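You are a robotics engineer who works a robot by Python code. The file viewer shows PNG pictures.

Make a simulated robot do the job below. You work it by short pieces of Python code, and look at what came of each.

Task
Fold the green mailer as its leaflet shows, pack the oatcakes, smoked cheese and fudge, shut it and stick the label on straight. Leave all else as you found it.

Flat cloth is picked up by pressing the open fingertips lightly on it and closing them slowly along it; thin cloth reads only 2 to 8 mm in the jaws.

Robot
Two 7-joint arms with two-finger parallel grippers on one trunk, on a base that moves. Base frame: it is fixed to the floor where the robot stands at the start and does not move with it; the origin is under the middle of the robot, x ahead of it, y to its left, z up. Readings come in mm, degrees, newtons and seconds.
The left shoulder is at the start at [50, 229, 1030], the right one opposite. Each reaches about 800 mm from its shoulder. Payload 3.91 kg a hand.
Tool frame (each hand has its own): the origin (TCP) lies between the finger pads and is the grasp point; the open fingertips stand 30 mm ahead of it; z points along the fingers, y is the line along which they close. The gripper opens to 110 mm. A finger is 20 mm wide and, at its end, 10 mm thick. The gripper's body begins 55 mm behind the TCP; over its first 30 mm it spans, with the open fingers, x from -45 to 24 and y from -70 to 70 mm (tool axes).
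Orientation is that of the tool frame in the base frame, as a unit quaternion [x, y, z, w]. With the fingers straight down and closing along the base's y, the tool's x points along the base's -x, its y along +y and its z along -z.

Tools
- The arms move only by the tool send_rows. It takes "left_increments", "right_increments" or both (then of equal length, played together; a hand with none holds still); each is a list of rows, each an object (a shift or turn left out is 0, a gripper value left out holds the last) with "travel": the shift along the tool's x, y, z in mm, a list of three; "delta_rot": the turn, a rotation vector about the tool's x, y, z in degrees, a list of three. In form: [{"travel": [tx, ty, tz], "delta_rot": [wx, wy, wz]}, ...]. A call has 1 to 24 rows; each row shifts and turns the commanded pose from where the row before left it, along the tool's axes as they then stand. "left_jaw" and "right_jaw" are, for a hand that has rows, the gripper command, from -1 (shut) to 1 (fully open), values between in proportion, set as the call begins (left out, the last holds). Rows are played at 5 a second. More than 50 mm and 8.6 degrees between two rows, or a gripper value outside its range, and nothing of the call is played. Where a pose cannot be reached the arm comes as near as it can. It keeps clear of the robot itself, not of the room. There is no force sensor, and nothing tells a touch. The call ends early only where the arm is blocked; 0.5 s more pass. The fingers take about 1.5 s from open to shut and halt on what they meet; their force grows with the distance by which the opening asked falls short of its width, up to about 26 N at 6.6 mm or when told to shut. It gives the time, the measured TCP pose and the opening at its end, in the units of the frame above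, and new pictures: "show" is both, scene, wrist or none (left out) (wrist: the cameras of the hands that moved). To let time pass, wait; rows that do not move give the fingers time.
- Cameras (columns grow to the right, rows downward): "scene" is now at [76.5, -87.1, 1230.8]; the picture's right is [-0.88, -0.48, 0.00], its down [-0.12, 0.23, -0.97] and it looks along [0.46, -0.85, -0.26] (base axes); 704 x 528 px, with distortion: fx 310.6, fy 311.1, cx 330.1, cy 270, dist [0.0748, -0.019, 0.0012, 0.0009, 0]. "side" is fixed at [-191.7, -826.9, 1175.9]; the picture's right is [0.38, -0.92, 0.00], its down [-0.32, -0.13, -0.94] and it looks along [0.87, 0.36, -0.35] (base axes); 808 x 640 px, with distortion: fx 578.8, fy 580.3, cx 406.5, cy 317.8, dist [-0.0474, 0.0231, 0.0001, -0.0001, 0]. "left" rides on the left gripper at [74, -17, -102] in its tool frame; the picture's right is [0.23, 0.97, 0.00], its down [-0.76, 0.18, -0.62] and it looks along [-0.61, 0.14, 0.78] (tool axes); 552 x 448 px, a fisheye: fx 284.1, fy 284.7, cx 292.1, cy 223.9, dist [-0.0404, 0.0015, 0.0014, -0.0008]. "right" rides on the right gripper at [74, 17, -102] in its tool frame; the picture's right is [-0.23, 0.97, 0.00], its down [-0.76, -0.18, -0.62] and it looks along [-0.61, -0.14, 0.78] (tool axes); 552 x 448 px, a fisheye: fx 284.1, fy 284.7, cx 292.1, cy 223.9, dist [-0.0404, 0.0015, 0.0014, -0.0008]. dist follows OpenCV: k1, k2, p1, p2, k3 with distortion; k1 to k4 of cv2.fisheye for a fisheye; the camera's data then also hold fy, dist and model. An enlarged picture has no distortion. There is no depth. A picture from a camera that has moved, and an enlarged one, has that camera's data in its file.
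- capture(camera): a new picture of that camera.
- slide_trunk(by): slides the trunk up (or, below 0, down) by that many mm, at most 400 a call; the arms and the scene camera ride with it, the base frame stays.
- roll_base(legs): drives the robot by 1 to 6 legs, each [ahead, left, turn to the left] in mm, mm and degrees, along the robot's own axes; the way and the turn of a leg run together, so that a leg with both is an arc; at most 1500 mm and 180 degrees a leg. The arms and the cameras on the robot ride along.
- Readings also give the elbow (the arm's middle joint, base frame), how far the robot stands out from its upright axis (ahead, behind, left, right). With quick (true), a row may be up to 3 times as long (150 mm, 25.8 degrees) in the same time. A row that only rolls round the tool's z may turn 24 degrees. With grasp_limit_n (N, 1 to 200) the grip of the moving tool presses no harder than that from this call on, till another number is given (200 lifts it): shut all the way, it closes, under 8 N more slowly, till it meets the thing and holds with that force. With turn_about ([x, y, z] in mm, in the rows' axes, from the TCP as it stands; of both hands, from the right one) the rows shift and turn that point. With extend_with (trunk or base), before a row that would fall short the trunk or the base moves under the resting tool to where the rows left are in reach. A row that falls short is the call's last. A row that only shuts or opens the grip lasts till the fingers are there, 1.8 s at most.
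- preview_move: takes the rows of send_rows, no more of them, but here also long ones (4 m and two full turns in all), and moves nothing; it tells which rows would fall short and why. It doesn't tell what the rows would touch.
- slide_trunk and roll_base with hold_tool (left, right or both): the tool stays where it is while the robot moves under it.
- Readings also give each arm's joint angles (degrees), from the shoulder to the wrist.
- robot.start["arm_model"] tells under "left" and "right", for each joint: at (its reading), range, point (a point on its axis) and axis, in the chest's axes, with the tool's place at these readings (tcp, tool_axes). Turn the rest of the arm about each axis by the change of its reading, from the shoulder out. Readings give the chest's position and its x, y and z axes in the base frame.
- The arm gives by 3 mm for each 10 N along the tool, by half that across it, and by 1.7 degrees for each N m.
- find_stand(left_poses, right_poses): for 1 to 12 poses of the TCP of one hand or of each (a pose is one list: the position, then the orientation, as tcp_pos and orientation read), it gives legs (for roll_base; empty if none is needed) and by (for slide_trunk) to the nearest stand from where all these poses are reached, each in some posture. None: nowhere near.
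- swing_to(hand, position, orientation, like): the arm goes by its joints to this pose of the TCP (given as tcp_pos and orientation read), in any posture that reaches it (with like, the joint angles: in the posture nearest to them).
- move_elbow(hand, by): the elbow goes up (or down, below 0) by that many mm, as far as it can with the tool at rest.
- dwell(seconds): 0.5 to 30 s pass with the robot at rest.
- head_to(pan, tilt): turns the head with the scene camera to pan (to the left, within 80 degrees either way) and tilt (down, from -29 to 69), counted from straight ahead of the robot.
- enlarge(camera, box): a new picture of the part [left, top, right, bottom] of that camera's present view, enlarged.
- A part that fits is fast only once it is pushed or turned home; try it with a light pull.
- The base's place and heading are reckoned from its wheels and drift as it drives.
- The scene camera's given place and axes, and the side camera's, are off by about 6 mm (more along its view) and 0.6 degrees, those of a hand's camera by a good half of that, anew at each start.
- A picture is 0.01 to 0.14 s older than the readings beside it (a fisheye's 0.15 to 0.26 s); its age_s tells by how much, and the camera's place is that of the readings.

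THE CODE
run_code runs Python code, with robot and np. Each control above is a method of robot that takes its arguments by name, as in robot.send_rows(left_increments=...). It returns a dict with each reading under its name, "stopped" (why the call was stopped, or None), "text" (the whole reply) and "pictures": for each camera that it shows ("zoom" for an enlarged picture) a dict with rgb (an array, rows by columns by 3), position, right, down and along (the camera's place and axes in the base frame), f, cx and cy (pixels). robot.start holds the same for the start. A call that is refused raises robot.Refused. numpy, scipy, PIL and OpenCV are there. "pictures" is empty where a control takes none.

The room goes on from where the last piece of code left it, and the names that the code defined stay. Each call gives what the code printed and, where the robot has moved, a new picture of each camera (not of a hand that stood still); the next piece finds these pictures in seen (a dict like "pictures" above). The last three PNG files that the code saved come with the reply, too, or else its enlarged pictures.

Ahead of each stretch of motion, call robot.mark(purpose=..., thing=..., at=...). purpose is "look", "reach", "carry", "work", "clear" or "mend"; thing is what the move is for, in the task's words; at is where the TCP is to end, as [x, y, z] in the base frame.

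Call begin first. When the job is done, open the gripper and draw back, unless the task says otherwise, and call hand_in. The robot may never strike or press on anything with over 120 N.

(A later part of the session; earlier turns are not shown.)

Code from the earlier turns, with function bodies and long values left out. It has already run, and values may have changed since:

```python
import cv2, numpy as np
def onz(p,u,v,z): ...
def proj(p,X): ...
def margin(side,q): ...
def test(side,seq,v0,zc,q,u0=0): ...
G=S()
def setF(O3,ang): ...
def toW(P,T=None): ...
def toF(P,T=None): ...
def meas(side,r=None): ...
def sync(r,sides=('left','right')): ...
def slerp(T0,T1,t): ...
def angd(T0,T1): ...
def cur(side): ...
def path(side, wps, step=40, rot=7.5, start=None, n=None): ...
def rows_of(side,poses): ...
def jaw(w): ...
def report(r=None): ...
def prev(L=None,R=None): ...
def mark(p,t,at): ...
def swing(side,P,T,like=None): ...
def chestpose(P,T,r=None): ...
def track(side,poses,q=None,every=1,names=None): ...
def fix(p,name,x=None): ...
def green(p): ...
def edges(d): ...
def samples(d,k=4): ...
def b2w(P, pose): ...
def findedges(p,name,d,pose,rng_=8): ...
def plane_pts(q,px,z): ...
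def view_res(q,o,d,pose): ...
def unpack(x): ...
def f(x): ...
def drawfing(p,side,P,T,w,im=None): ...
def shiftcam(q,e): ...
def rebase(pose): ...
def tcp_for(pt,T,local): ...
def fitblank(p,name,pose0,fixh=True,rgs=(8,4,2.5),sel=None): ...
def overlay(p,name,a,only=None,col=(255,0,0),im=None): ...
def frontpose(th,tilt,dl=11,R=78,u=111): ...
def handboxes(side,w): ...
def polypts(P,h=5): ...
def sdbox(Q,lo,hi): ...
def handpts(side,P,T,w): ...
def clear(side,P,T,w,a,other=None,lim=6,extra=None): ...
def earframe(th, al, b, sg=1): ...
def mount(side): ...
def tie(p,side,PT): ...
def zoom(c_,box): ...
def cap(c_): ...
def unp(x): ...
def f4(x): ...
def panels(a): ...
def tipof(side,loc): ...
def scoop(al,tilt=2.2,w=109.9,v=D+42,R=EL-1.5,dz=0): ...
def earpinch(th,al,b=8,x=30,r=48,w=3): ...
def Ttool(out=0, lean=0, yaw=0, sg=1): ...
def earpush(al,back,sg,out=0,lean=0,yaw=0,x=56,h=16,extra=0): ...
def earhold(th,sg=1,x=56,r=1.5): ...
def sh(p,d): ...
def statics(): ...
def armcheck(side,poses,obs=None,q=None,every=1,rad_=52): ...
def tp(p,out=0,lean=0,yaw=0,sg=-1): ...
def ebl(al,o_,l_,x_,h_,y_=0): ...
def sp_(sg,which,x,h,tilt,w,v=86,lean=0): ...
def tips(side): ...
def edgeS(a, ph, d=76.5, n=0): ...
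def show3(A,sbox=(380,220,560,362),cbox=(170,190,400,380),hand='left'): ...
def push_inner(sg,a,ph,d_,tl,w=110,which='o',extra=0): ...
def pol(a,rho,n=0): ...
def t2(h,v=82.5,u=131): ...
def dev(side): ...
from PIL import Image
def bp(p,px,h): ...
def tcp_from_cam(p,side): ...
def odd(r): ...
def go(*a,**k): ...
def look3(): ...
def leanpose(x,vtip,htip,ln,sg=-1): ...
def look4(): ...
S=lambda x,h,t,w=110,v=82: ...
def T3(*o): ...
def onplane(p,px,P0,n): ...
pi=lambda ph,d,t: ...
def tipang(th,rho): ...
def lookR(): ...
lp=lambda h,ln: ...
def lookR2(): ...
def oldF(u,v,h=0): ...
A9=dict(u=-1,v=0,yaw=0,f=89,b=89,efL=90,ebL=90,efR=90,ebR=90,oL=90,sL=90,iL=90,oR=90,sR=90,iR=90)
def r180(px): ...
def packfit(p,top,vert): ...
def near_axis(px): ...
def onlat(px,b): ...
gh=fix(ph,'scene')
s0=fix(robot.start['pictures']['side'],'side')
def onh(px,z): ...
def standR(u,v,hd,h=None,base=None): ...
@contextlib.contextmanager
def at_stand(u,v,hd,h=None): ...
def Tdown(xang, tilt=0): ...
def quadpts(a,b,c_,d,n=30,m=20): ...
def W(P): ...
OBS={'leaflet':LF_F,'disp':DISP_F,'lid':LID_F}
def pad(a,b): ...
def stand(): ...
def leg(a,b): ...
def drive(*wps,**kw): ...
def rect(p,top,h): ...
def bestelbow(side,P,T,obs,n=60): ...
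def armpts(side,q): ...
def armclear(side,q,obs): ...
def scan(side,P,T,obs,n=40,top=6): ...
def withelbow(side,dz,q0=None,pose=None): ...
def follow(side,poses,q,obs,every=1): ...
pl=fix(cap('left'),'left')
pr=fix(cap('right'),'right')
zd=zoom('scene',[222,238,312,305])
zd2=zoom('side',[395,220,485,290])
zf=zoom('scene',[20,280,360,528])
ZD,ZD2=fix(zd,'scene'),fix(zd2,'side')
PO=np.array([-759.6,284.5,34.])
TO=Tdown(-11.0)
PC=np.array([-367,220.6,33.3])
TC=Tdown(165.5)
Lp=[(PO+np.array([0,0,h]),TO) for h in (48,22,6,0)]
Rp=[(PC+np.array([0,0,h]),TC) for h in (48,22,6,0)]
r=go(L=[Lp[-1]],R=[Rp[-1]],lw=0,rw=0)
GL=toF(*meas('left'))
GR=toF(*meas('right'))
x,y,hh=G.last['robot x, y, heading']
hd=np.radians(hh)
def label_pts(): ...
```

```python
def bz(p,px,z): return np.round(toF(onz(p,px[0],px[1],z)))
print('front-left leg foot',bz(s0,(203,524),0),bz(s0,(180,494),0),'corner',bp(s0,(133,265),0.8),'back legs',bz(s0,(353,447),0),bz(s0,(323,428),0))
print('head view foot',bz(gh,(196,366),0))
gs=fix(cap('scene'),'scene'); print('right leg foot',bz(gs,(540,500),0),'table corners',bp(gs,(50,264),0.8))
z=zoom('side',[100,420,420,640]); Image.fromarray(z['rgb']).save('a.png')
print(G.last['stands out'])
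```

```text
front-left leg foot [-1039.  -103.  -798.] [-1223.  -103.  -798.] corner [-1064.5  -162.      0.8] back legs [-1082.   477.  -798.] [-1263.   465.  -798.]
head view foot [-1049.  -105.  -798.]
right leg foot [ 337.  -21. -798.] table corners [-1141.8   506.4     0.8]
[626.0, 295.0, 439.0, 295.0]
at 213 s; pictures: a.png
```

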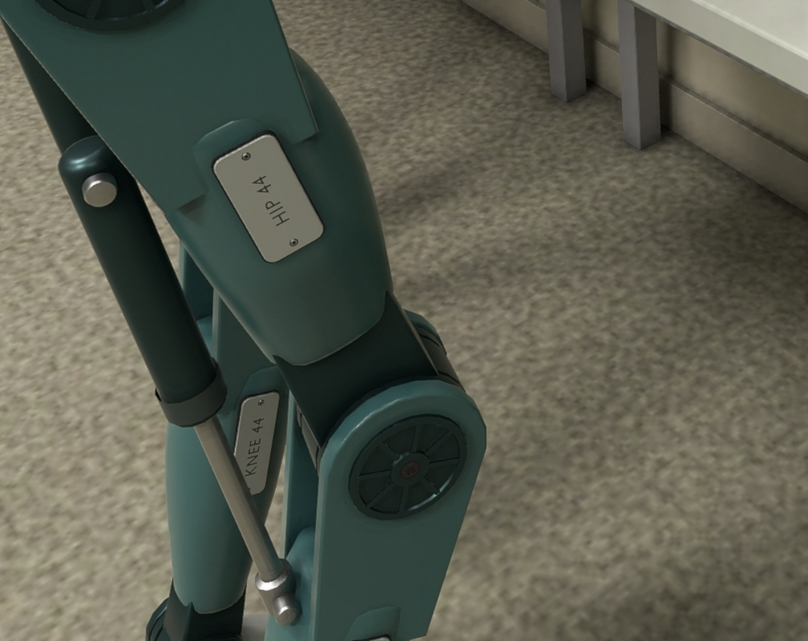

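```python
pl=fix(cap('left'),'left'); pr=fix(cap('right'),'right')
def intool(p,px,h,PT): return np.round(PT[1].T@(bp(p,px,h)-PT[0]),1)
print('oat near end',[intool(pl,q,17.2,GL) for q in [(272,41),(399,78)]],'cheese',[intool(pr,q,15.3,GR) for q in [(207,113),(319,81),(349,257),(269,269)]])
mark('carry','oatcakes and smoked cheese to the mailer',[-62,87,37])
TLc=Tdown(-95.3)
Lp=path('left',[(PO+np.array([0,-2,45]),TO),(np.array([-750,275,200.]),Tdown(-22)),(np.array([-695,238,322.]),Tdown(-50)),(np.array([-540,115,347.]),TLc)],step=42,rot=8)
Rp=path('right',[(PC+np.array([0,-1,45]),TC),(np.array([-345,205,200.]),Tdown(185)),(np.array([-310,165,300.]),Tdown(225)),(np.array([-281,91,347.]),Tdown(264.7))],step=42,rot=8)
print(len(Lp),len(Rp)); Lp,Rp=pad(Lp,Rp)
follow('left',Lp,np.array(G.last['left_joint angles']),OBS,every=3); follow('right',Rp,np.array(G.last['right_joint angles']),OBS,every=3)
def packclear(poses,half,obs):
    out=[]
    for P,T in poses:
        m={}
        for k,O in obs.items():
            q=(O-P)@T; d=np.maximum(np.abs(q-np.array([0,0,25]))-np.array(half),0); m[k]=round(np.linalg.norm(d,axis=1).min())
        out.append(min(m.values()))
    return out
print(packclear(Lp,(77,45,9),OBS),packclear(Rp,(55,42,9),OBS))
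prev(L=Lp,R=Rp)
```

```text
oat near end [array([ 74. , -28.1,  15.8]), array([74. , 27.8, 15.8])] cheese [array([ 51.8, -25.6,  19.2]), array([53.4, 25. , 19.3]), array([-51.2,  24.9,  19.6]), array([-50.3, -25.5,  19.5])]
15 15
0 [-760.  284.   56.] err 0.0 [  79.   33. -121.   45.  -69.   57.  -87.] [-805.   31.  404.] {'leaflet': 44, 'disp': 191, 'lid': 532}
3 [-753.  278.  160.] err 0.0 [  94.   41. -122.   63.  -73.   65.  -85.] [-843.   18.  472.] {'leaflet': 117, 'disp': 269, 'lid': 538}
6 [-722.  256.  261.] err 0.0 [ 106.   45. -120.   77.  -74.   75.  -94.] [-861.   -1.  523.] {'leaflet': 181, 'disp': 350, 'lid': 536}
9 [-669.  218.  326.] err 0.0 [ 114.   45. -117.   89.  -73.   82. -104.] [-862.  -10.  554.] {'leaflet': 224, 'disp': 405, 'lid': 513}
12 [-592.  156.  339.] err 0.0 [ 116.   41. -113.  102.  -72.   81. -109.] [-844.   -3.  568.] {'leaflet': 215, 'disp': 425, 'lid': 453}
14 [-540.  115.  347.] err 0.0 [ 116.   35. -109.  108.  -71.   81. -113.] [-818.    9.  579.] {'leaflet': 216, 'disp': 449, 'lid': 421}
0 [-367.  220.   56.] err 0.0 [ 70.   4. -99.  49. -99.  69. -33.] [-192.    3.  357.] {'leaflet': 49, 'disp': 179, 'lid': 78}
3 [-352.  210.  159.] err 0.0 [ 80.  14. -97.  68. -95.  78. -38.] [-139.    8.  414.] {'leaflet': 86, 'disp': 272, 'lid': 93}
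6 [-331.  189.  240.] err 0.0 [ 88.  21. -94.  81. -91.  85. -56.] [-99.  -1. 456.] {'leaflet': 139, 'disp': 357, 'lid': 122}
9 [-310.  165.  300.] err 0.0 [ 94.  28. -91.  90. -87.  91. -78.] [-70. -16. 484.] {'leaflet': 190, 'disp': 425, 'lid': 158}
12 [-293.  121.  328.] err 0.0 [ 96.  35. -88. 102. -84.  94. -97.] [-38. -37. 495.] {'leaflet': 215, 'disp': 472, 'lid': 186}
14 [-281.   91.  347.] err 0.0 [  97.   39.  -86.  109.  -82.   96. -110.] [-19. -53. 501.] {'leaflet': 236, 'disp': 505, 'lid': 207}
[90, 87, 85, 97, 122, 118, 93, 78, 69, 50, 37, 34, 38, 42, 46] [42, 56, 88, 114, 90, 67, 50, 45, 46, 46, 36, 33, 50, 68, 81]
every row is in reach
at 213 s; pictures: scene, side
```

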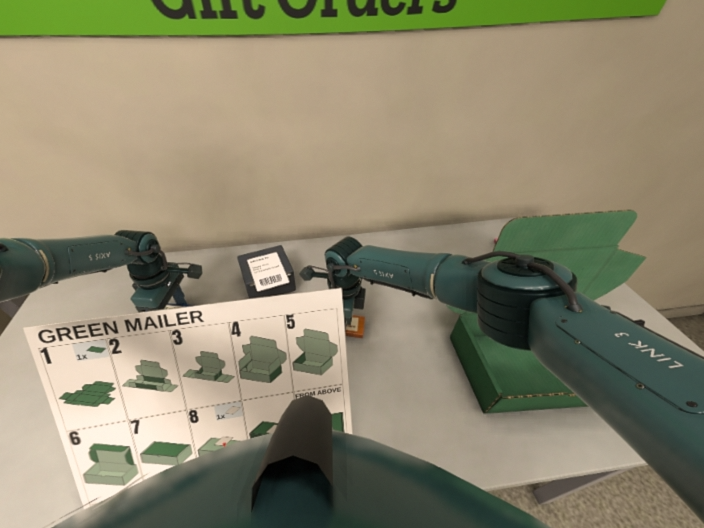

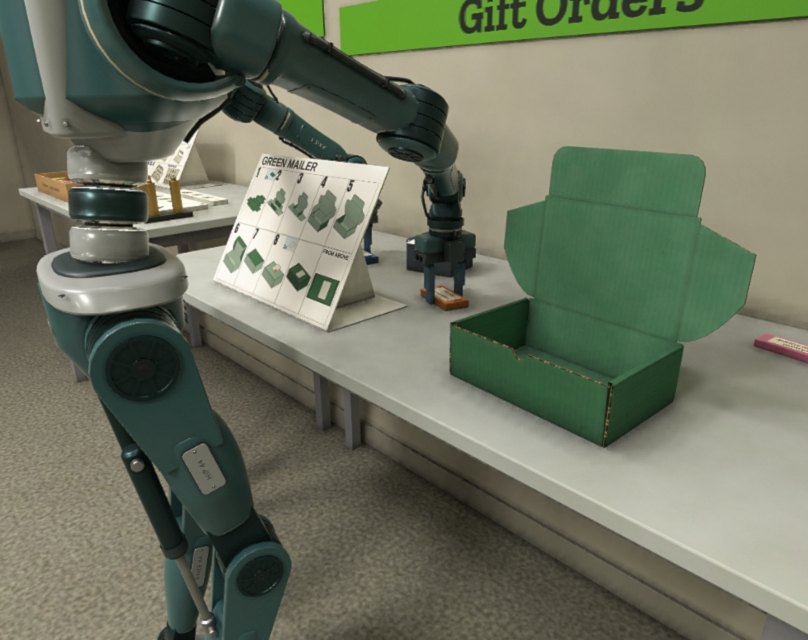

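```python
r=go(L=Lp,R=Rp)
if min(r['left_gripper_width'],r['right_gripper_width'])>45 and not r['stopped']:
    r=drive((-2,-357,0))
    if not r['stopped']:
        r=robot.slide_trunk(by=-120); G.last=r; odd(r); sync(r); report()
```

```text
left  P[-539.8  114.8  346.8] dev[ 0.2 -0.2 -0.2] rot[0.3 0.2 0. ] w=57.3 q=[ 117.   35. -110.  108.  -71.   80. -112.] el=[-819.    9.  583.]
right P[-282.1   90.6  348.1] dev[-1.1 -0.4  1.1] rot[0.1 0.2 0. ] w=0.0 q=[  97.   39.  -86.  109.  -82.   96. -109.] el=[-19. -49. 501.]
t 216.1 stopped None chest [-451.6 -314.9  470.2]
at 216 s; pictures: scene, right, left, side
```

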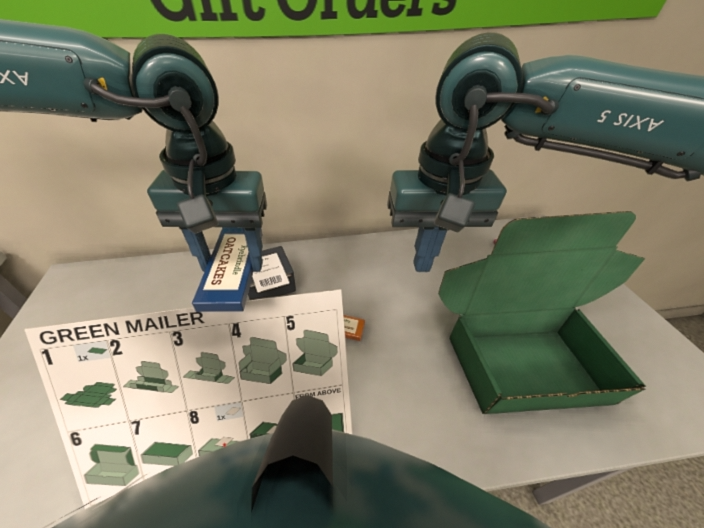

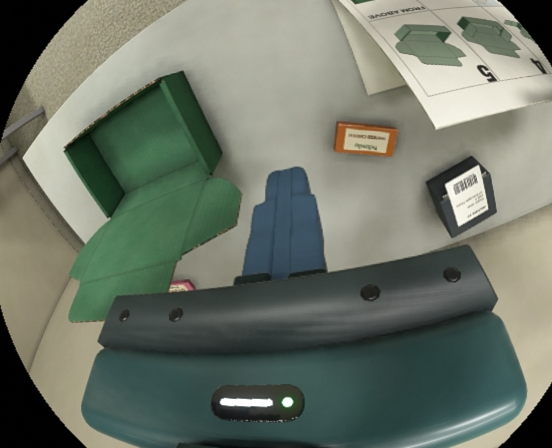

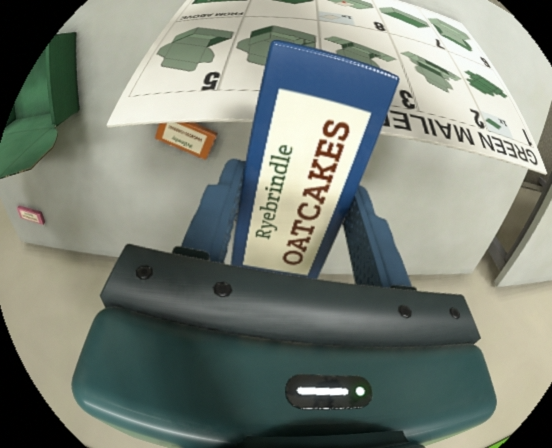

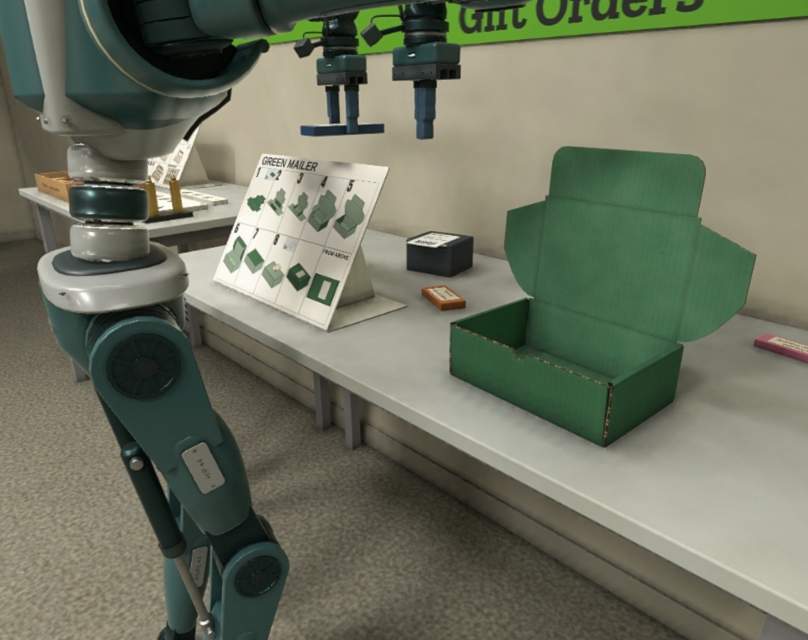

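```python
zr1=zoom('right',[320,105,412,175]); Image.fromarray(zr1['rgb']).save('a.png')
zs=zoom('side',[410,270,480,325]); Image.fromarray(zs['rgb']).save('b.png')
zl=zoom('left',[215,20,420,290]); Image.fromarray(zl['rgb']).save('c.png')
pl=fix(cap('left'),'left'); GL2=toF(*meas('left'))
print([intool(pl,q,GL2[0][2]-15.8,GL2) for q in [(272,41),(399,78)]])
```

```text
[array([ 74.1, -28.1,  15.3]), array([74. , 27.7, 15.5])]
at 216 s; pictures: a.png, b.png, c.png
```

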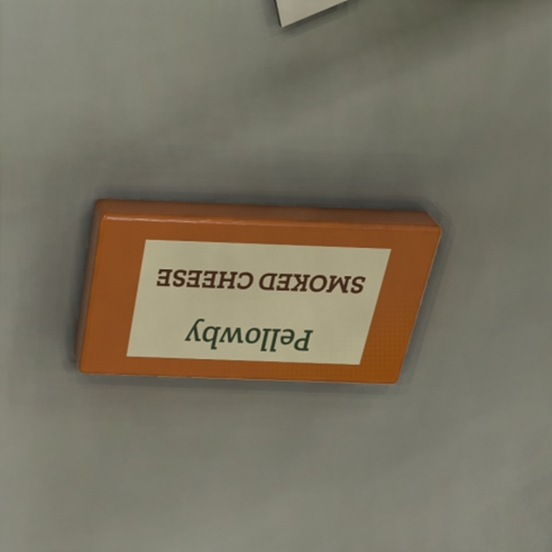

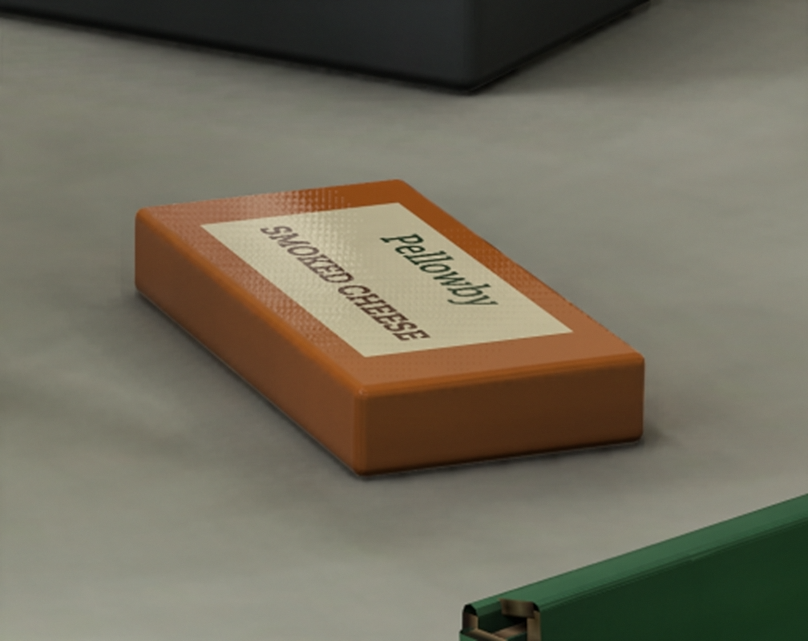

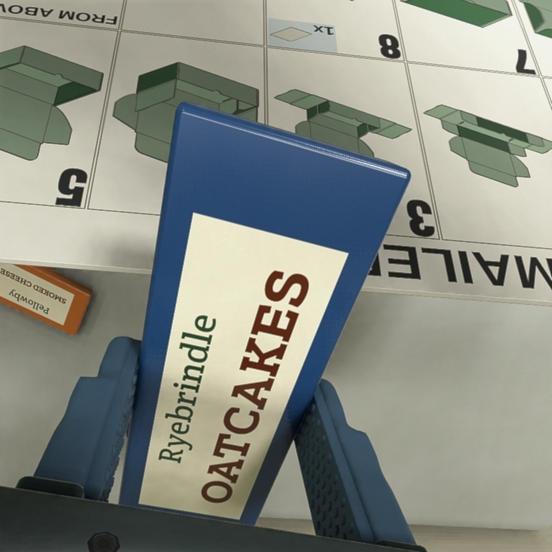

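```python
f2=fix(zr1,'right'); CC=rect(f2,[(102,215),(442,227),(398,384),(80,373)],15.3)
fs=fix(zs,'side'); packfit(fs,[(136,211),(402,179),(645,354),(360,392)],[((360,392),(360,476)),((645,354),(643,440)),((136,211),(136,288))])
z=zoom('right',[330,0,480,100]); Image.fromarray(z['rgb']).rotate(180).save('a.png')
z=zoom('left',[140,0,330,70]); Image.fromarray(z['rgb']).rotate(180).save('b.png')
zFA=zoom('side',[296,240,356,312]); Image.fromarray(zFA['rgb']).save('c.png')
```

```text
[[-333.3, 176.4], [-430.5, 212.7], [-413.2, 260.4], [-315.7, 223.8]] sides [np.float64(103.8), np.float64(50.7), np.float64(104.1), np.float64(50.6)] centre [-373.18  218.32   15.3 ] dirs [np.float64(159.5), np.float64(70.1), np.float64(-20.6), np.float64(-110.4)]
h [np.float64(15.25), np.float64(15.75), np.float64(15.0)] 
 [[-425.   214.    15.3]
 [-407.6  262.2   15.3]
 [-312.   225.2   15.3]
 [-329.2  176.8   15.3]] 
sides [np.float64(51.2), np.float64(102.5), np.float64(51.4), np.float64(102.8)] centre [-368.45  219.55   15.3 ] dirs [np.float64(70.2), np.float64(-21.2), np.float64(-109.6), np.float64(158.8)]
at 216 s; pictures: a.png, b.png, c.png
```

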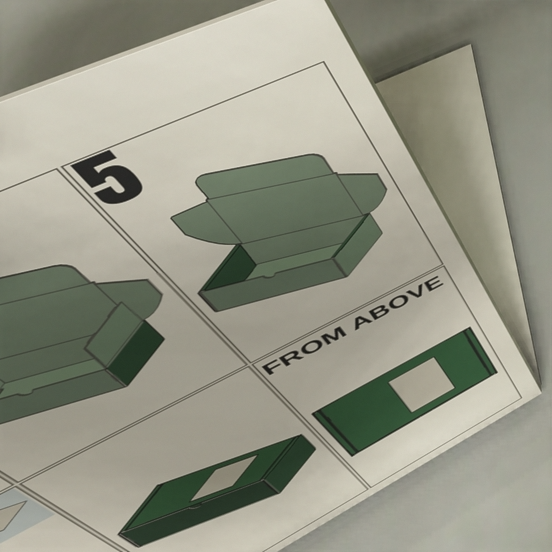

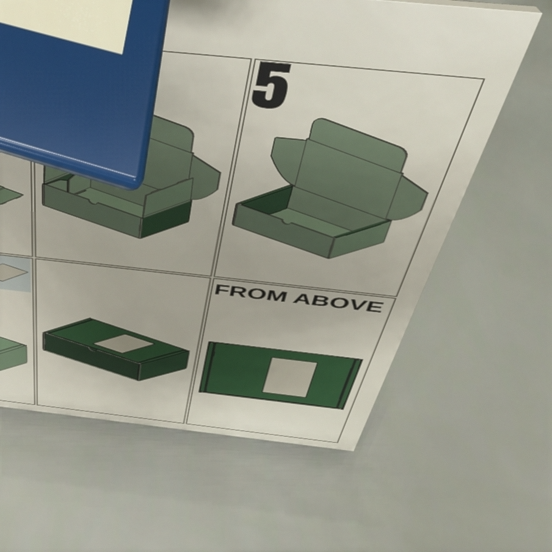

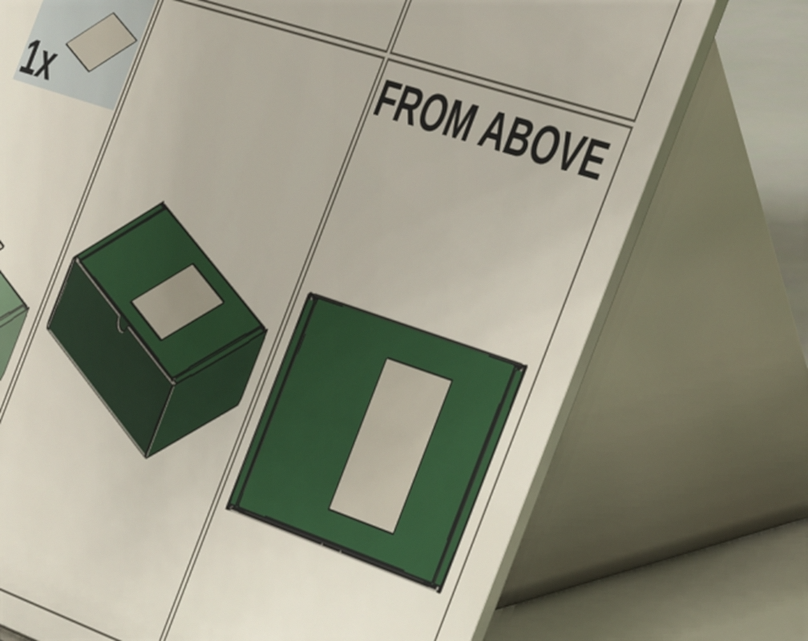

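```python
import cv2
H=cv2.getPerspectiveTransform(np.float32([(311,293),(526,367),(439,591),(227,507)]),np.float32([(-127.5,166.5),(127.5,166.5),(127.5,-2.3),(-127.5,-2.3)]))
LBL=cv2.perspectiveTransform(np.float32([[(387,358),(452,380),(394,533),(329,509)]]),H)[0]; print(np.round(LBL,1),LBL.mean(0))
PC=np.array([-371.5,219,31.3]); TC=Tdown(159.4)
mark('mend','smoked cheese (slipped from the jaws; grip it again)',PC)
Rp=path('right',[(np.array([-310,165,300.]),Tdown(225)),(np.array([-348,205,200.]),Tdown(180)),(PC+np.array([0,-1,70]),TC)],step=42,rot=8.3)
follow('right',Rp,np.array(G.last['right_joint angles']),OBS,every=4)
r=go(R=Rp,rw=72)
pr=fix(cap('right'),'right')
for h in (15.3,):
    Cq=np.array([(-333.3,176.4),(-430.5,212.7),(-413.2,260.4),(-315.7,223.8)])
    print([np.round(proj(pr,toW(np.array([u,v,h]))),0) for u,v in Cq])
```

```text
[[-18.7 139.9]
 [ 57.7 140.5]
 [ 59.3  24.2]
 [-17.7  23.4]] [20.14 81.99]
0 [-287.  106.  338.] err 0.0 [  96.   37.  -87.  105.  -83.   95. -103.] [-27. -43. 500.] {'leaflet': 225, 'disp': 488, 'lid': 196}
4 [-310.  165.  300.] err 0.0 [ 93.  27. -91.  90. -87.  91. -78.] [-69. -14. 485.] {'leaflet': 190, 'disp': 425, 'lid': 158}
8 [-335.  192.  233.] err 0.0 [ 87.  20. -94.  80. -92.  85. -51.] [-104.    2.  452.] {'leaflet': 133, 'disp': 348, 'lid': 119}
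12 [-364.  214.  134.] err 0.0 [ 77.  10. -97.  63. -97.  76. -27.] [-156.   10.  399.] {'leaflet': 73, 'disp': 246, 'lid': 93}
13 [-372.  218.  101.] err 0.0 [ 74.   7. -98.  57. -99.  73. -22.] [-176.    8.  381.] {'leaflet': 58, 'disp': 214, 'lid': 96}
left  P[-540.2  115.1  346.9] dev[-0.2  0.1 -0.1] rot[0.3 0.1 0.1] w=57.3 q=[ 117.   35. -110.  108.  -71.   80. -112.] el=[-815.   11.  588.]
right P[-372.5  217.8  102. ] dev[-1.  -0.2  0.7] rot[-0.2 -0.3 -0.1] w=72.2 q=[ 74.   6. -98.  57. -98.  73. -22.] el=[-177.    9.  383.]
t 219.4 stopped None chest [-452.3 -315.   470.2]
[array([[275., 207.]]), array([[235.,  83.]]), array([[311.,  64.]]), array([[337., 195.]])]
at 219 s; pictures: scene, right, side
```

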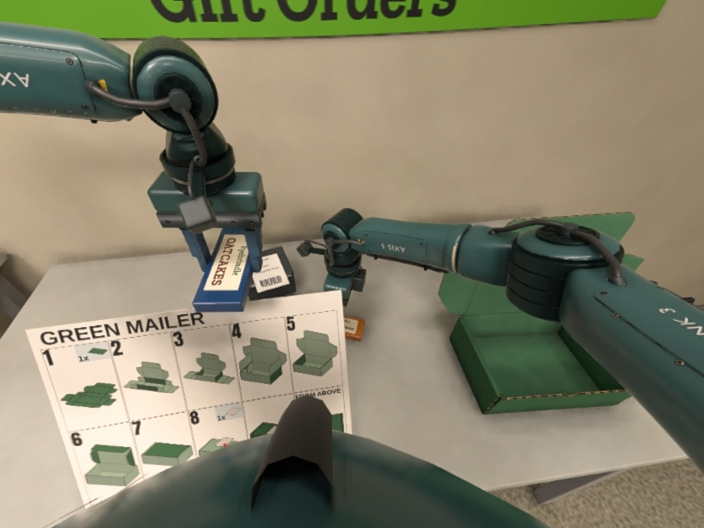

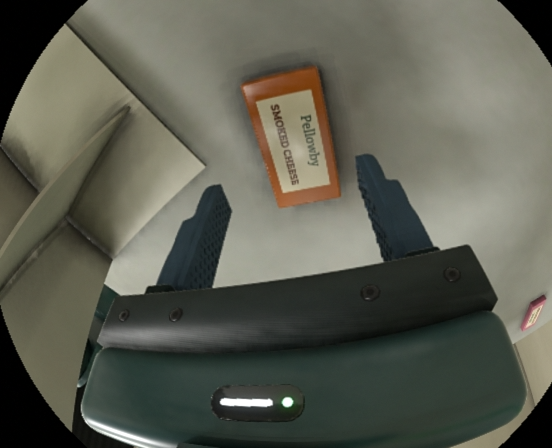

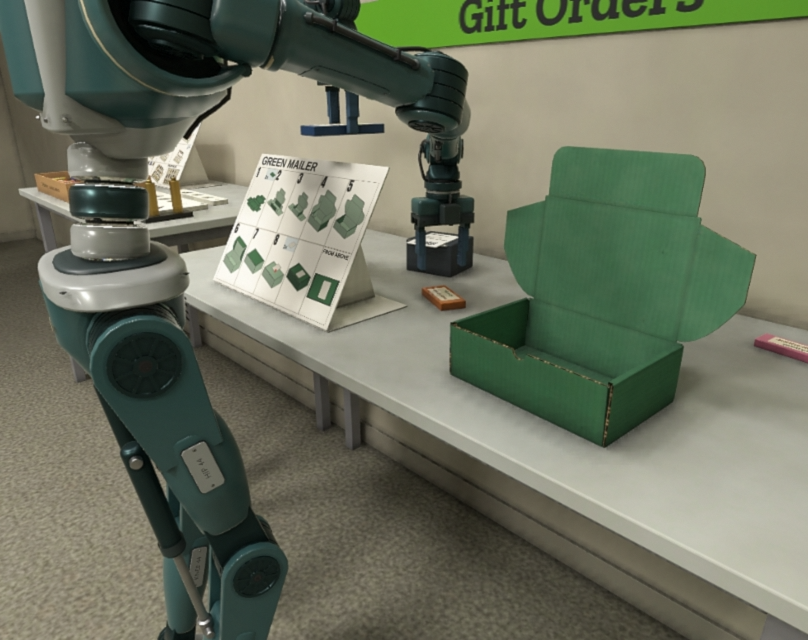

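```python
CC=rect(pr,[(240,85),(316,65),(341,197),(280,209)],15.3)
PC=np.array([CC[:,0].mean()+0.3,CC[:,1].mean(),31.0])
Rp=[(PC+np.array([0,0,h]),TC) for h in (42,18,5,0)]
r=go(R=Rp,rw=68)
r=go(R=[Rp[-1]],rw=0,grasp_limit_n=200)
GR=toF(*meas('right'))
z=zoom('right',[190,60,400,290]); Image.fromarray(z['rgb']).save('a.png')
r=go(R=[(PC+np.array([0,0,h]),TC) for h in (6,18,32)])
z=zoom('right',[190,60,400,290]); Image.fromarray(z['rgb']).save('b.png')
z=zoom('side',[400,240,490,320]); Image.fromarray(z['rgb']).save('c.png')
```

```text
[[-427.5, 214.6], [-410.8, 262.9], [-312.5, 225.6], [-329.7, 178.4]] sides [np.float64(51.1), np.float64(105.1), np.float64(50.2), np.float64(104.3)] centre [-370.12  220.38   15.3 ] dirs [np.float64(70.9), np.float64(-20.8), np.float64(-110.0), np.float64(159.7)]
left  P[-540.   115.9  347. ] dev[-0.   0.9  0. ] rot[0.3 0.1 0.1] w=57.3 q=[ 117.   35. -110.  108.  -71.   80. -112.] el=[-815.   11.  588.]
right P[-370.9  220.4   31.2] dev[-1.  -0.   0.2] rot[-0.2 -0.1 -0.1] w=68.2 q=[  66.    0. -100.   41.  -99.   67.  -30.] el=[-211.   -4.  343.]
t 220.6 stopped None chest [-452.5 -314.8  470.2]
left  P[-540.1  115.7  347. ] dev[-0.1  0.7  0. ] rot[0.3 0.1 0.1] w=57.3 q=[ 117.   35. -110.  108.  -71.   80. -112.] el=[-815.   11.  588.]
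right P[-370.6  221.    31.2] dev[-0.8  0.6  0.2] rot[-0.2 -0.1 -0.1] w=51.5 q=[ 66.   0. -99.  41. -99.  67. -30.] el=[-211.   -4.  343.]
t 221.7 stopped None chest [-452.5 -314.8  470.2]
left  P[-540.   115.9  346.9] dev[-0.   0.9 -0.1] rot[0.3 0.1 0.1] w=57.3 q=[ 117.   35. -110.  108.  -71.   80. -112.] el=[-815.   11.  588.]
right P[-370.4  220.1   64.3] dev[-0.6 -0.2  1.3] rot[-0.2 -0.1 -0.1] w=51.5 q=[ 70.   4. -99.  49. -99.  70. -26.] el=[-194.    2.  362.]
t 222.8 stopped None chest [-452.5 -314.7  470.2]
at 223 s; pictures: scene, right, side, a.png, b.png, c.png
```

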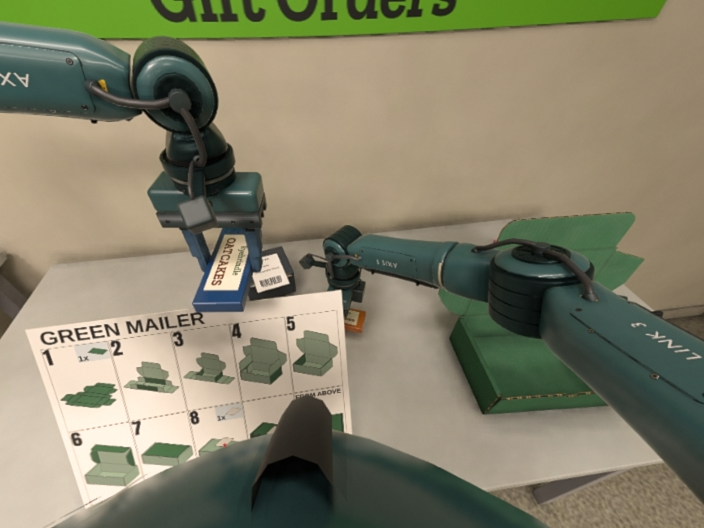

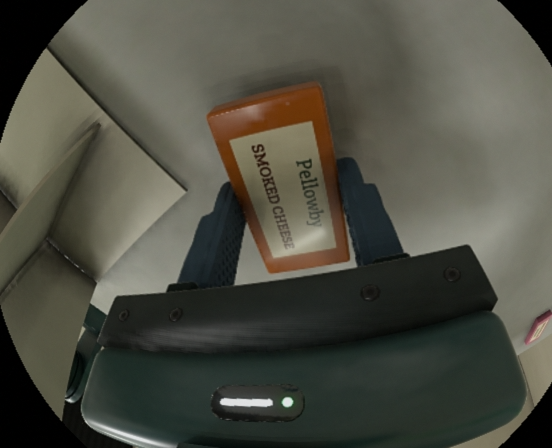

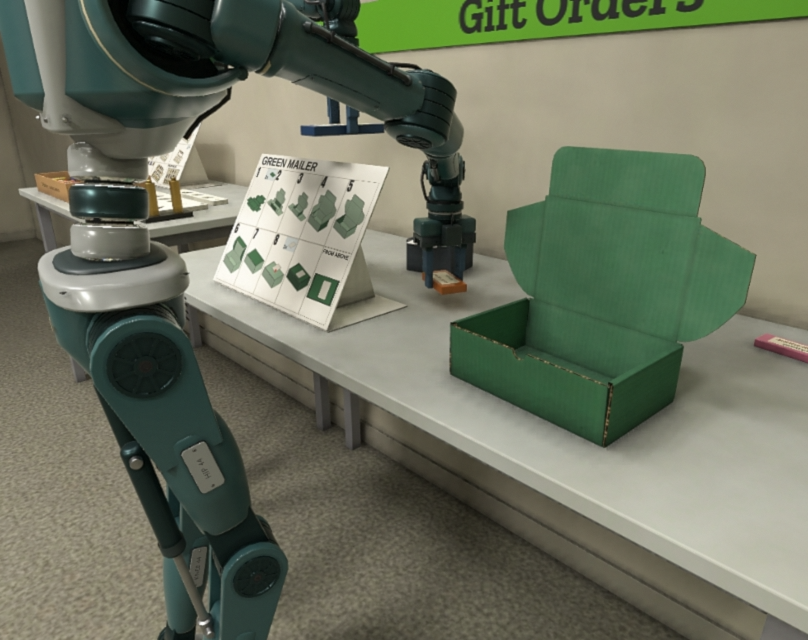

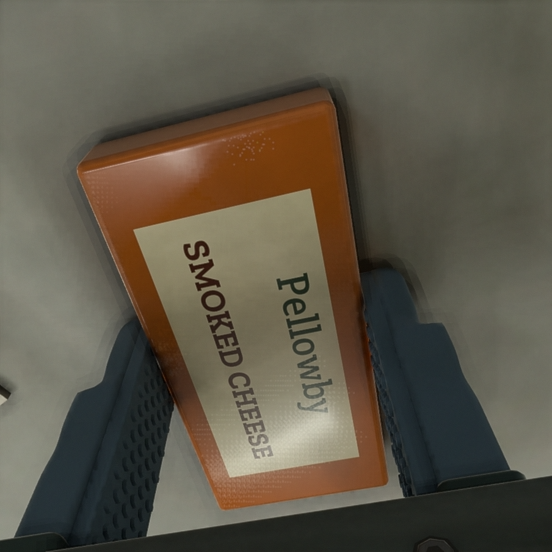

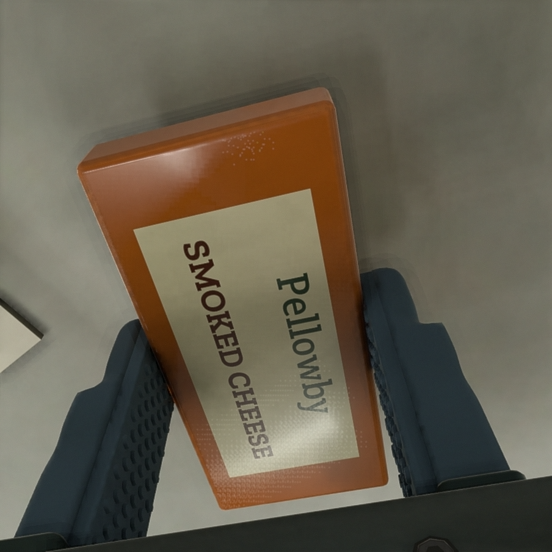

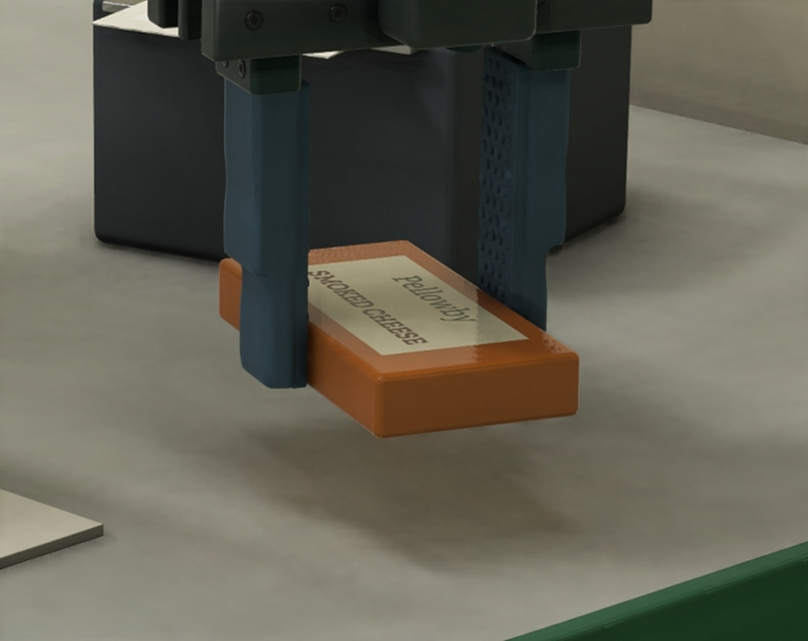

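```python
mark('carry','oatcakes and smoked cheese to the mailer',[-62,87,37])
Rp=path('right',[(np.array([-347,205,200.]),Tdown(183)),(np.array([-310,165,303.]),Tdown(225)),(np.array([-281,91,349.]),Tdown(264.7))],step=38,rot=8)
print(packclear(Rp,(55,42,9),OBS))
r=go(R=Rp)
if min(r['left_gripper_width'],r['right_gripper_width'])>45 and not r['stopped']:
    r=drive((-2,-357,0))
    if not r['stopped']:
        r=robot.slide_trunk(by=-120); G.last=r; odd(r); sync(r); report()
```

```text
[70, 100, 115, 92, 72, 55, 44, 44, 46, 46, 37, 35, 51, 69, 82]
left  P[-539.9  115.7  347. ] dev[0.1 0.7 0. ] rot[0.3 0.1 0.1] w=57.3 q=[ 117.   35. -111.  108.  -71.   80. -112.] el=[-815.   11.  588.]
right P[-279.9   90.9  349.3] dev[ 1.1 -0.1  0.3] rot[0.  0.  0.1] w=51.5 q=[  97.   39.  -86.  109.  -82.   96. -109.] el=[-17. -50. 507.]
t 226.1 stopped None chest [-450.9 -314.3  472.8]
legs [[-24.1, -448.9, 5.3]]
left  P[-129.2   63.8  347.4] dev[0. 0. 0.] rot[0. 0. 0.] w=57.3 q=[ 117.   35. -111.  108.  -71.   80. -112.] el=[-392.  -68.  585.]
right P[131.2  61.9 348.3] dev[0. 0. 0.] rot[0. 0. 0.] w=51.5 q=[  97.   39.  -86.  109.  -82.   96. -109.] el=[407. -54. 507.]
t 230.8 stopped None chest [  -2.7 -355.8  470.9]
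stand [  -4.5 -358.9   -0. ]
left  P[-129.1   63.7  228.1] dev[0. 0. 0.] rot[0. 0. 0.] w=57.3 q=[ 117.   35. -110.  108.  -71.   80. -112.] el=[-392.  -70.  467.]
right P[131.7  61.6 229.3] dev[0. 0. 0.] rot[0. 0. 0.] w=51.5 q=[  97.   39.  -86.  109.  -82.   96. -109.] el=[404. -54. 385.]
t 232.9 stopped None chest [  -2.1 -356.5  352.1]
at 233 s; pictures: scene, right, left, side
```

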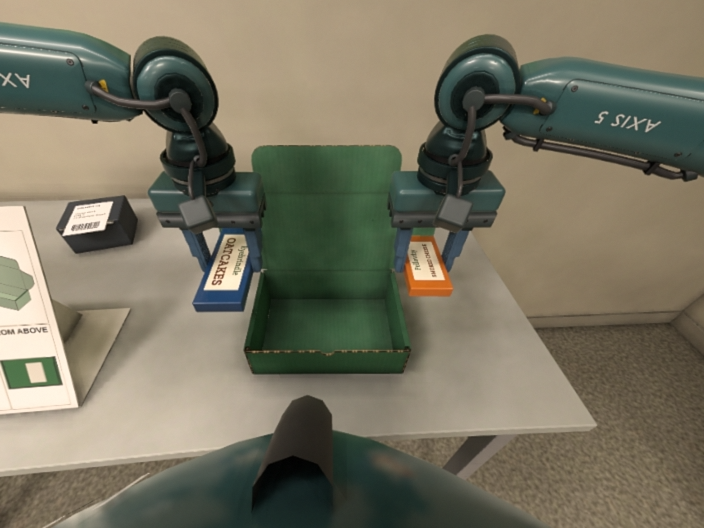

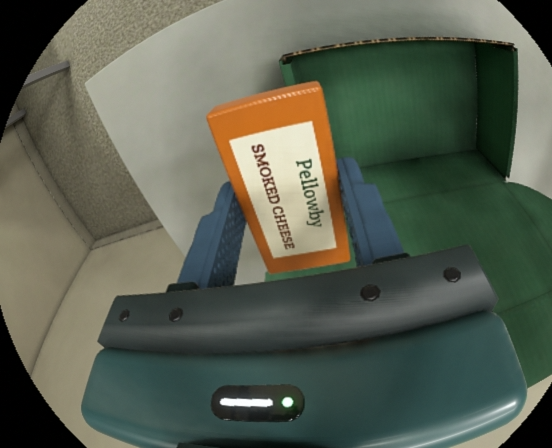

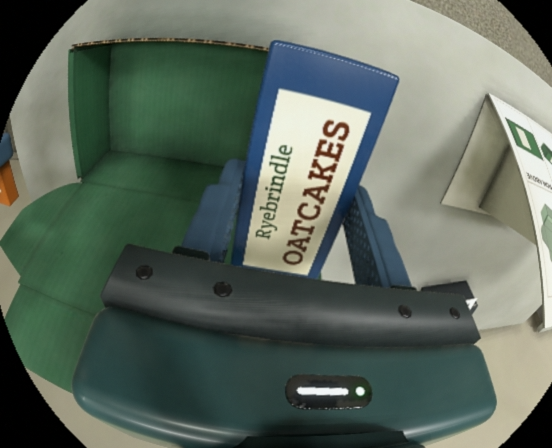

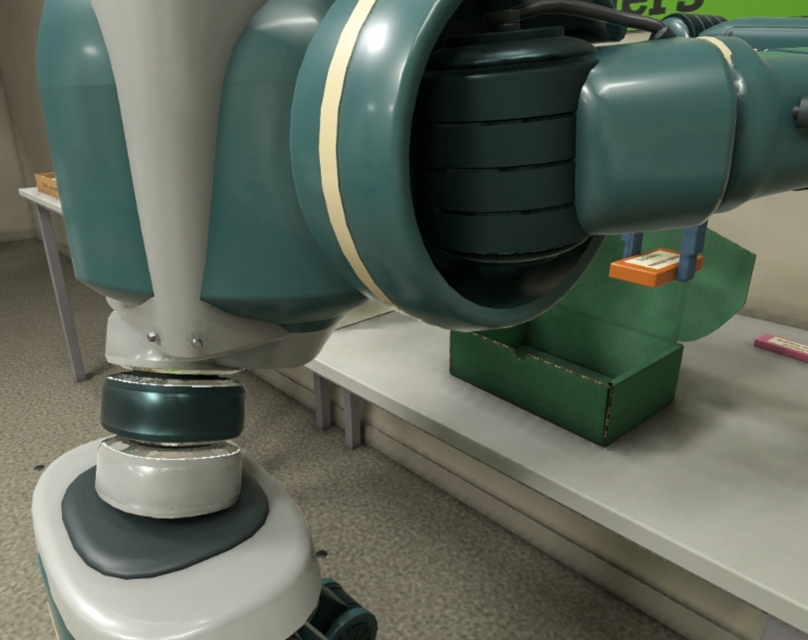

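```python
zc=zoom('scene',[232,255,424,385]); Image.fromarray(zc['rgb']).save('a.png')
zl=zoom('left',[55,25,285,195]); Image.fromarray(zl['rgb']).save('b.png')
zr=zoom('right',[270,25,530,195]); Image.fromarray(zr['rgb']).save('c.png')
```

```text
at 233 s; pictures: a.png, b.png, c.png
```

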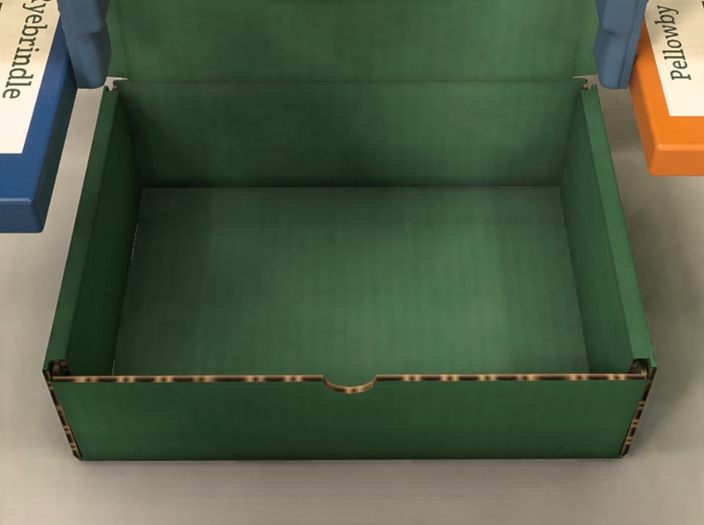

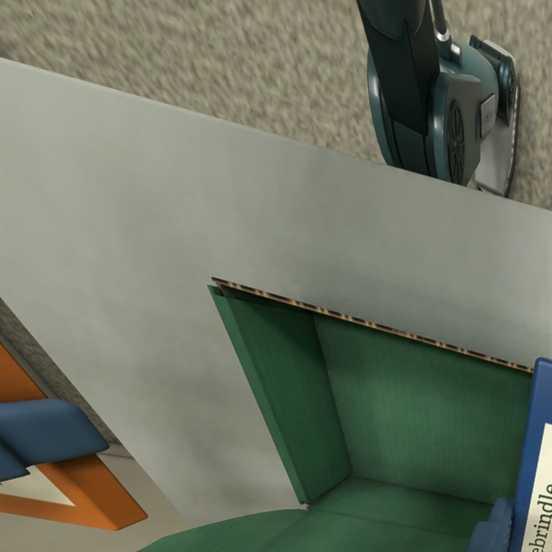

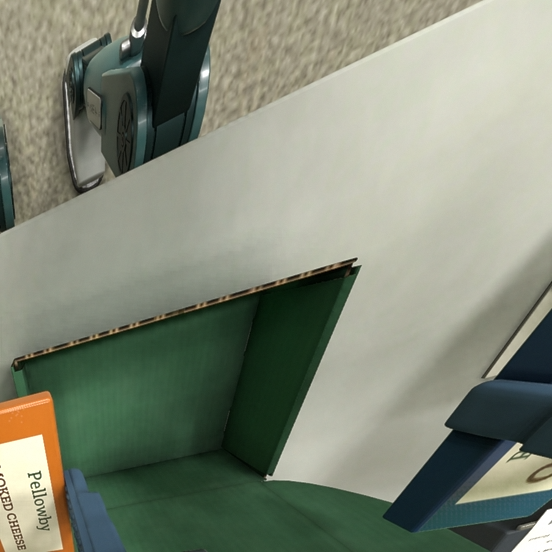

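```python
fc,fl,fr=fix(zc,'scene'),fix(zl,'left'),fix(zr,'right')
print('scene floor back corners',bp(fc,(141,187),3.8),bp(fc,(560,186),3.8))
print('scene front bottom',bp(fc,(80,460),1.5),bp(fc,(623,458),1.5))
print('scene front top outer',bp(fc,(50,382),80.2),bp(fc,(648,378),80.2), 'side tops',bp(fc,(44,372),81.5),bp(fc,(657,367),81.5),bp(fc,(105,86),81.5),bp(fc,(597,85),81.5))
print('left cam: floor BR',bp(fl,(352,476),3.8),'front top R',bp(fl,(211,277),80.2),'side top',bp(fl,(207,285),81.5),bp(fl,(303,504),81.5))
print('right cam: floor BL',bp(fr,(223,450),3.8),'front top L',bp(fr,(357,258),80.2),'R',bp(fr,(13,360),80.2),'side top',bp(fr,(361,265),81.5),bp(fr,(272,475),81.5))
print('tri front top R',T3((fc,648,378),(fl,211,277),(fr,13,360)),'L',T3((fc,50,382),(fr,357,258)))
print('tri floor',T3((fc,560,186),(fl,352,476)),T3((fc,141,187),(fr,223,450)))
```

```text
scene floor back corners [-118.6  170.4    3.8] [116.7 170.6   3.8]
scene front bottom [-125.7    8.6    1.5] [125.8   8.9   1.5]
scene front top outer [-123.6    2.9   80.2] [122.6   4.2  80.2] side tops [-126.5    6.8   81.5] [126.9   8.5  81.5] [-127.1  173.2   81.5] [126.6 173.3  81.5]
left cam: floor BR [119.2 170.9   3.8] front top R [123.4   2.7  80.2] side top [126.9   7.5  81.5] [123.1 171.7  81.5]
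right cam: floor BL [-119.9  170.5    3.8] front top L [-120.6    1.3   80.2] R [125.8   2.4  80.2] side top [-124.     5.7   81.5] [-124.1  169.8   81.5]
tri front top R (array([124.1,   3.1,  79.9]), [1.8, 0.5, 1.9]) L (array([-122.9,    2.2,   79.2]), [1.3, 1.3])
tri floor (array([116.2, 168.3,   7.4]), [0.6, 0.6]) (array([-118.3,  169.2,    5.6]), [0.3, 0.3])
at 233 s; pictures: none, as the robot has not moved
```

```python
G.sideR=np.eye(3); G.sidet=np.zeros(3)
_fix0=fix
def fix(p,name,x=None):
    q=_fix0(p,name) if x is None else _fix0(p,name,x)
    if name=='side':
        q=dict(q); q['position']=G.sideR@np.array(q['position'])+G.sidet
        for k in ('right','down','along'): q[k]=G.sideR@np.array(q[k])
    return q
def redrift(pose):
    # odometry drift: the room appears displaced by pose (u,v,yaw) in F
    O0,R0=G.O.copy(),G.R.copy(); rebase(tuple(pose)+(3.8,)); 
    Rd=G.R@R0.T; td=G.O-Rd@O0
    G.sideR=Rd@G.sideR; G.sidet=Rd@G.sidet+td
print(G.R,G.O)
redrift((1.0,8.2,0.1)); rebase((-1.0,0,0,3.8))
print(G.O,cur('left')[0],cur('right')[0],stand())
A9.update(u=0,f=87.4,b=88)
overlay(zc,'scene',A9).save('a.png')
z=zoom('side',[440,220,780,460]); overlay(z,'side',A9).save('b.png')
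overlay(zr,'right',A9).save('c.png')
```

```text
[[-0.44  0.9   0.  ]
 [-0.9  -0.44  0.  ]
 [ 0.    0.    1.  ]] [ 469.93 -700.45  798.4 ]
[ 477.28 -704.07  798.4 ] [-128.95   55.74  228.1 ] [131.76  53.2  229.3 ] (np.float64(-5.069383926942395), np.float64(-367.01280935374973), np.float64(-0.14375118568888823))
at 233 s; pictures: a.png, b.png, c.png
```

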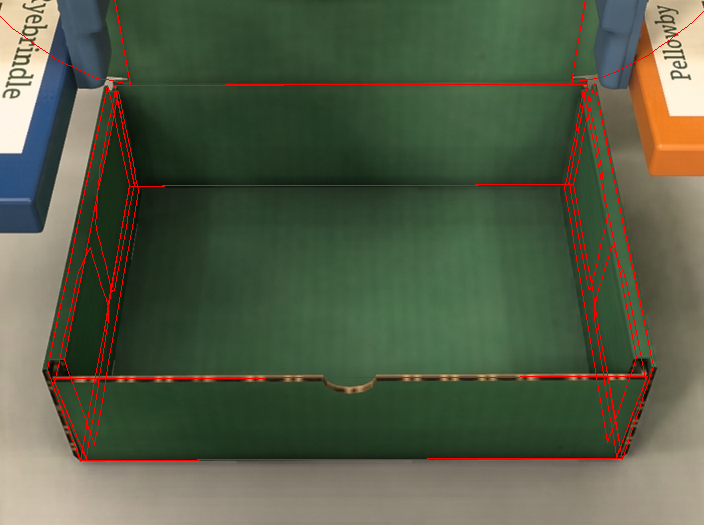

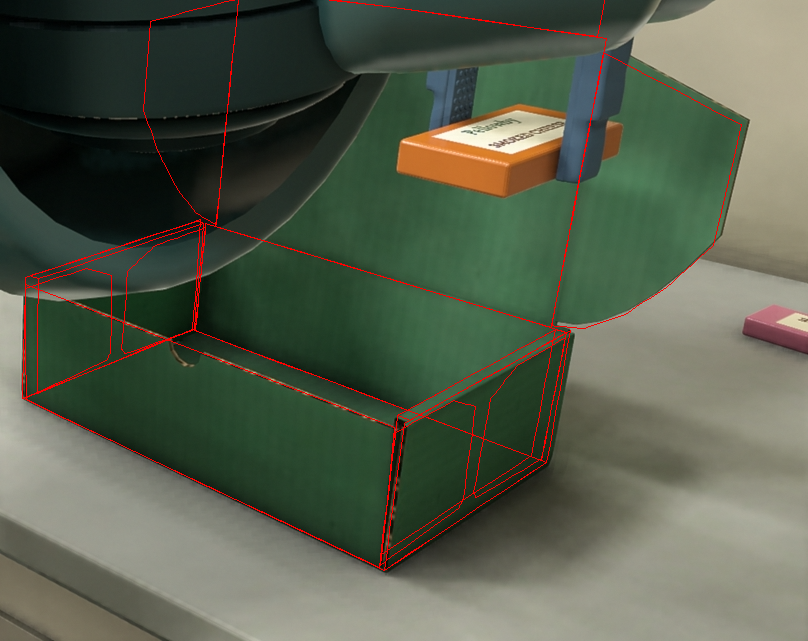

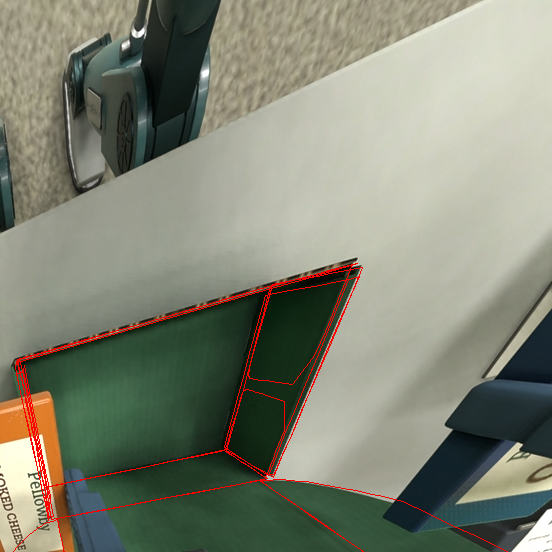

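```python
TT=Tdown(-90)
PL=np.array([-61,85.0,36.3])
mark('carry','oatcakes into the mailer',PL)
Lp=path('left',[(np.array([-72,78,160.]),TT),(np.array([-61,83,115.]),TT),(np.array([-61,84.5,55.]),TT),(PL+np.array([0,0,6]),TT),(PL,TT)],step=38)
for P,T in Lp: print(np.round(P),clear('left',P,T,66,A9,other=('right',)+cur('right')+(52,),lim=10))
r=go(L=Lp)
z=zoom('scene',[232,255,424,385]); Image.fromarray(z['rgb']).save('a.png')
```

```text
[-110.   63.  205.] 
[-91.  71. 183.] 
[-72.  78. 160.] 
[-66.  80. 138.] 
[-61.  83. 115.] 
[-61.  84.  85.] F+/sL:10 F+/iL:10
[-61.  84.  55.] F+/sL:10 F+/iL:10
[-61.  85.  42.] f+/base:8 f-/base:8 F+/sL:10 F+/iL:9
[-61.  85.  36.] f+/base:2 f-/base:2 rail/oL:9 F+/sL:10 rail/sL:7 F+/iL:9 rail/iL:7 f+/table:5.5 f-/table:5.5
left  P[-60.6  86.   37.1] dev[0.4 1.  0.8] rot[ 0.   0.  -0.1] w=57.3 q=[  94.   18. -119.   92.  -86.   62. -107.] el=[-310.  -13.  367.]
right P[132.   54.3 229.2] dev[ 0.2  1.1 -0.1] rot[ 0.1  0.  -0. ] w=51.5 q=[  97.   39.  -86.  109.  -82.   96. -109.] el=[404. -64. 386.]
t 235.0 stopped None chest [  -2.1 -365.4  351.4]
at 235 s; pictures: scene, left, side, a.png
```

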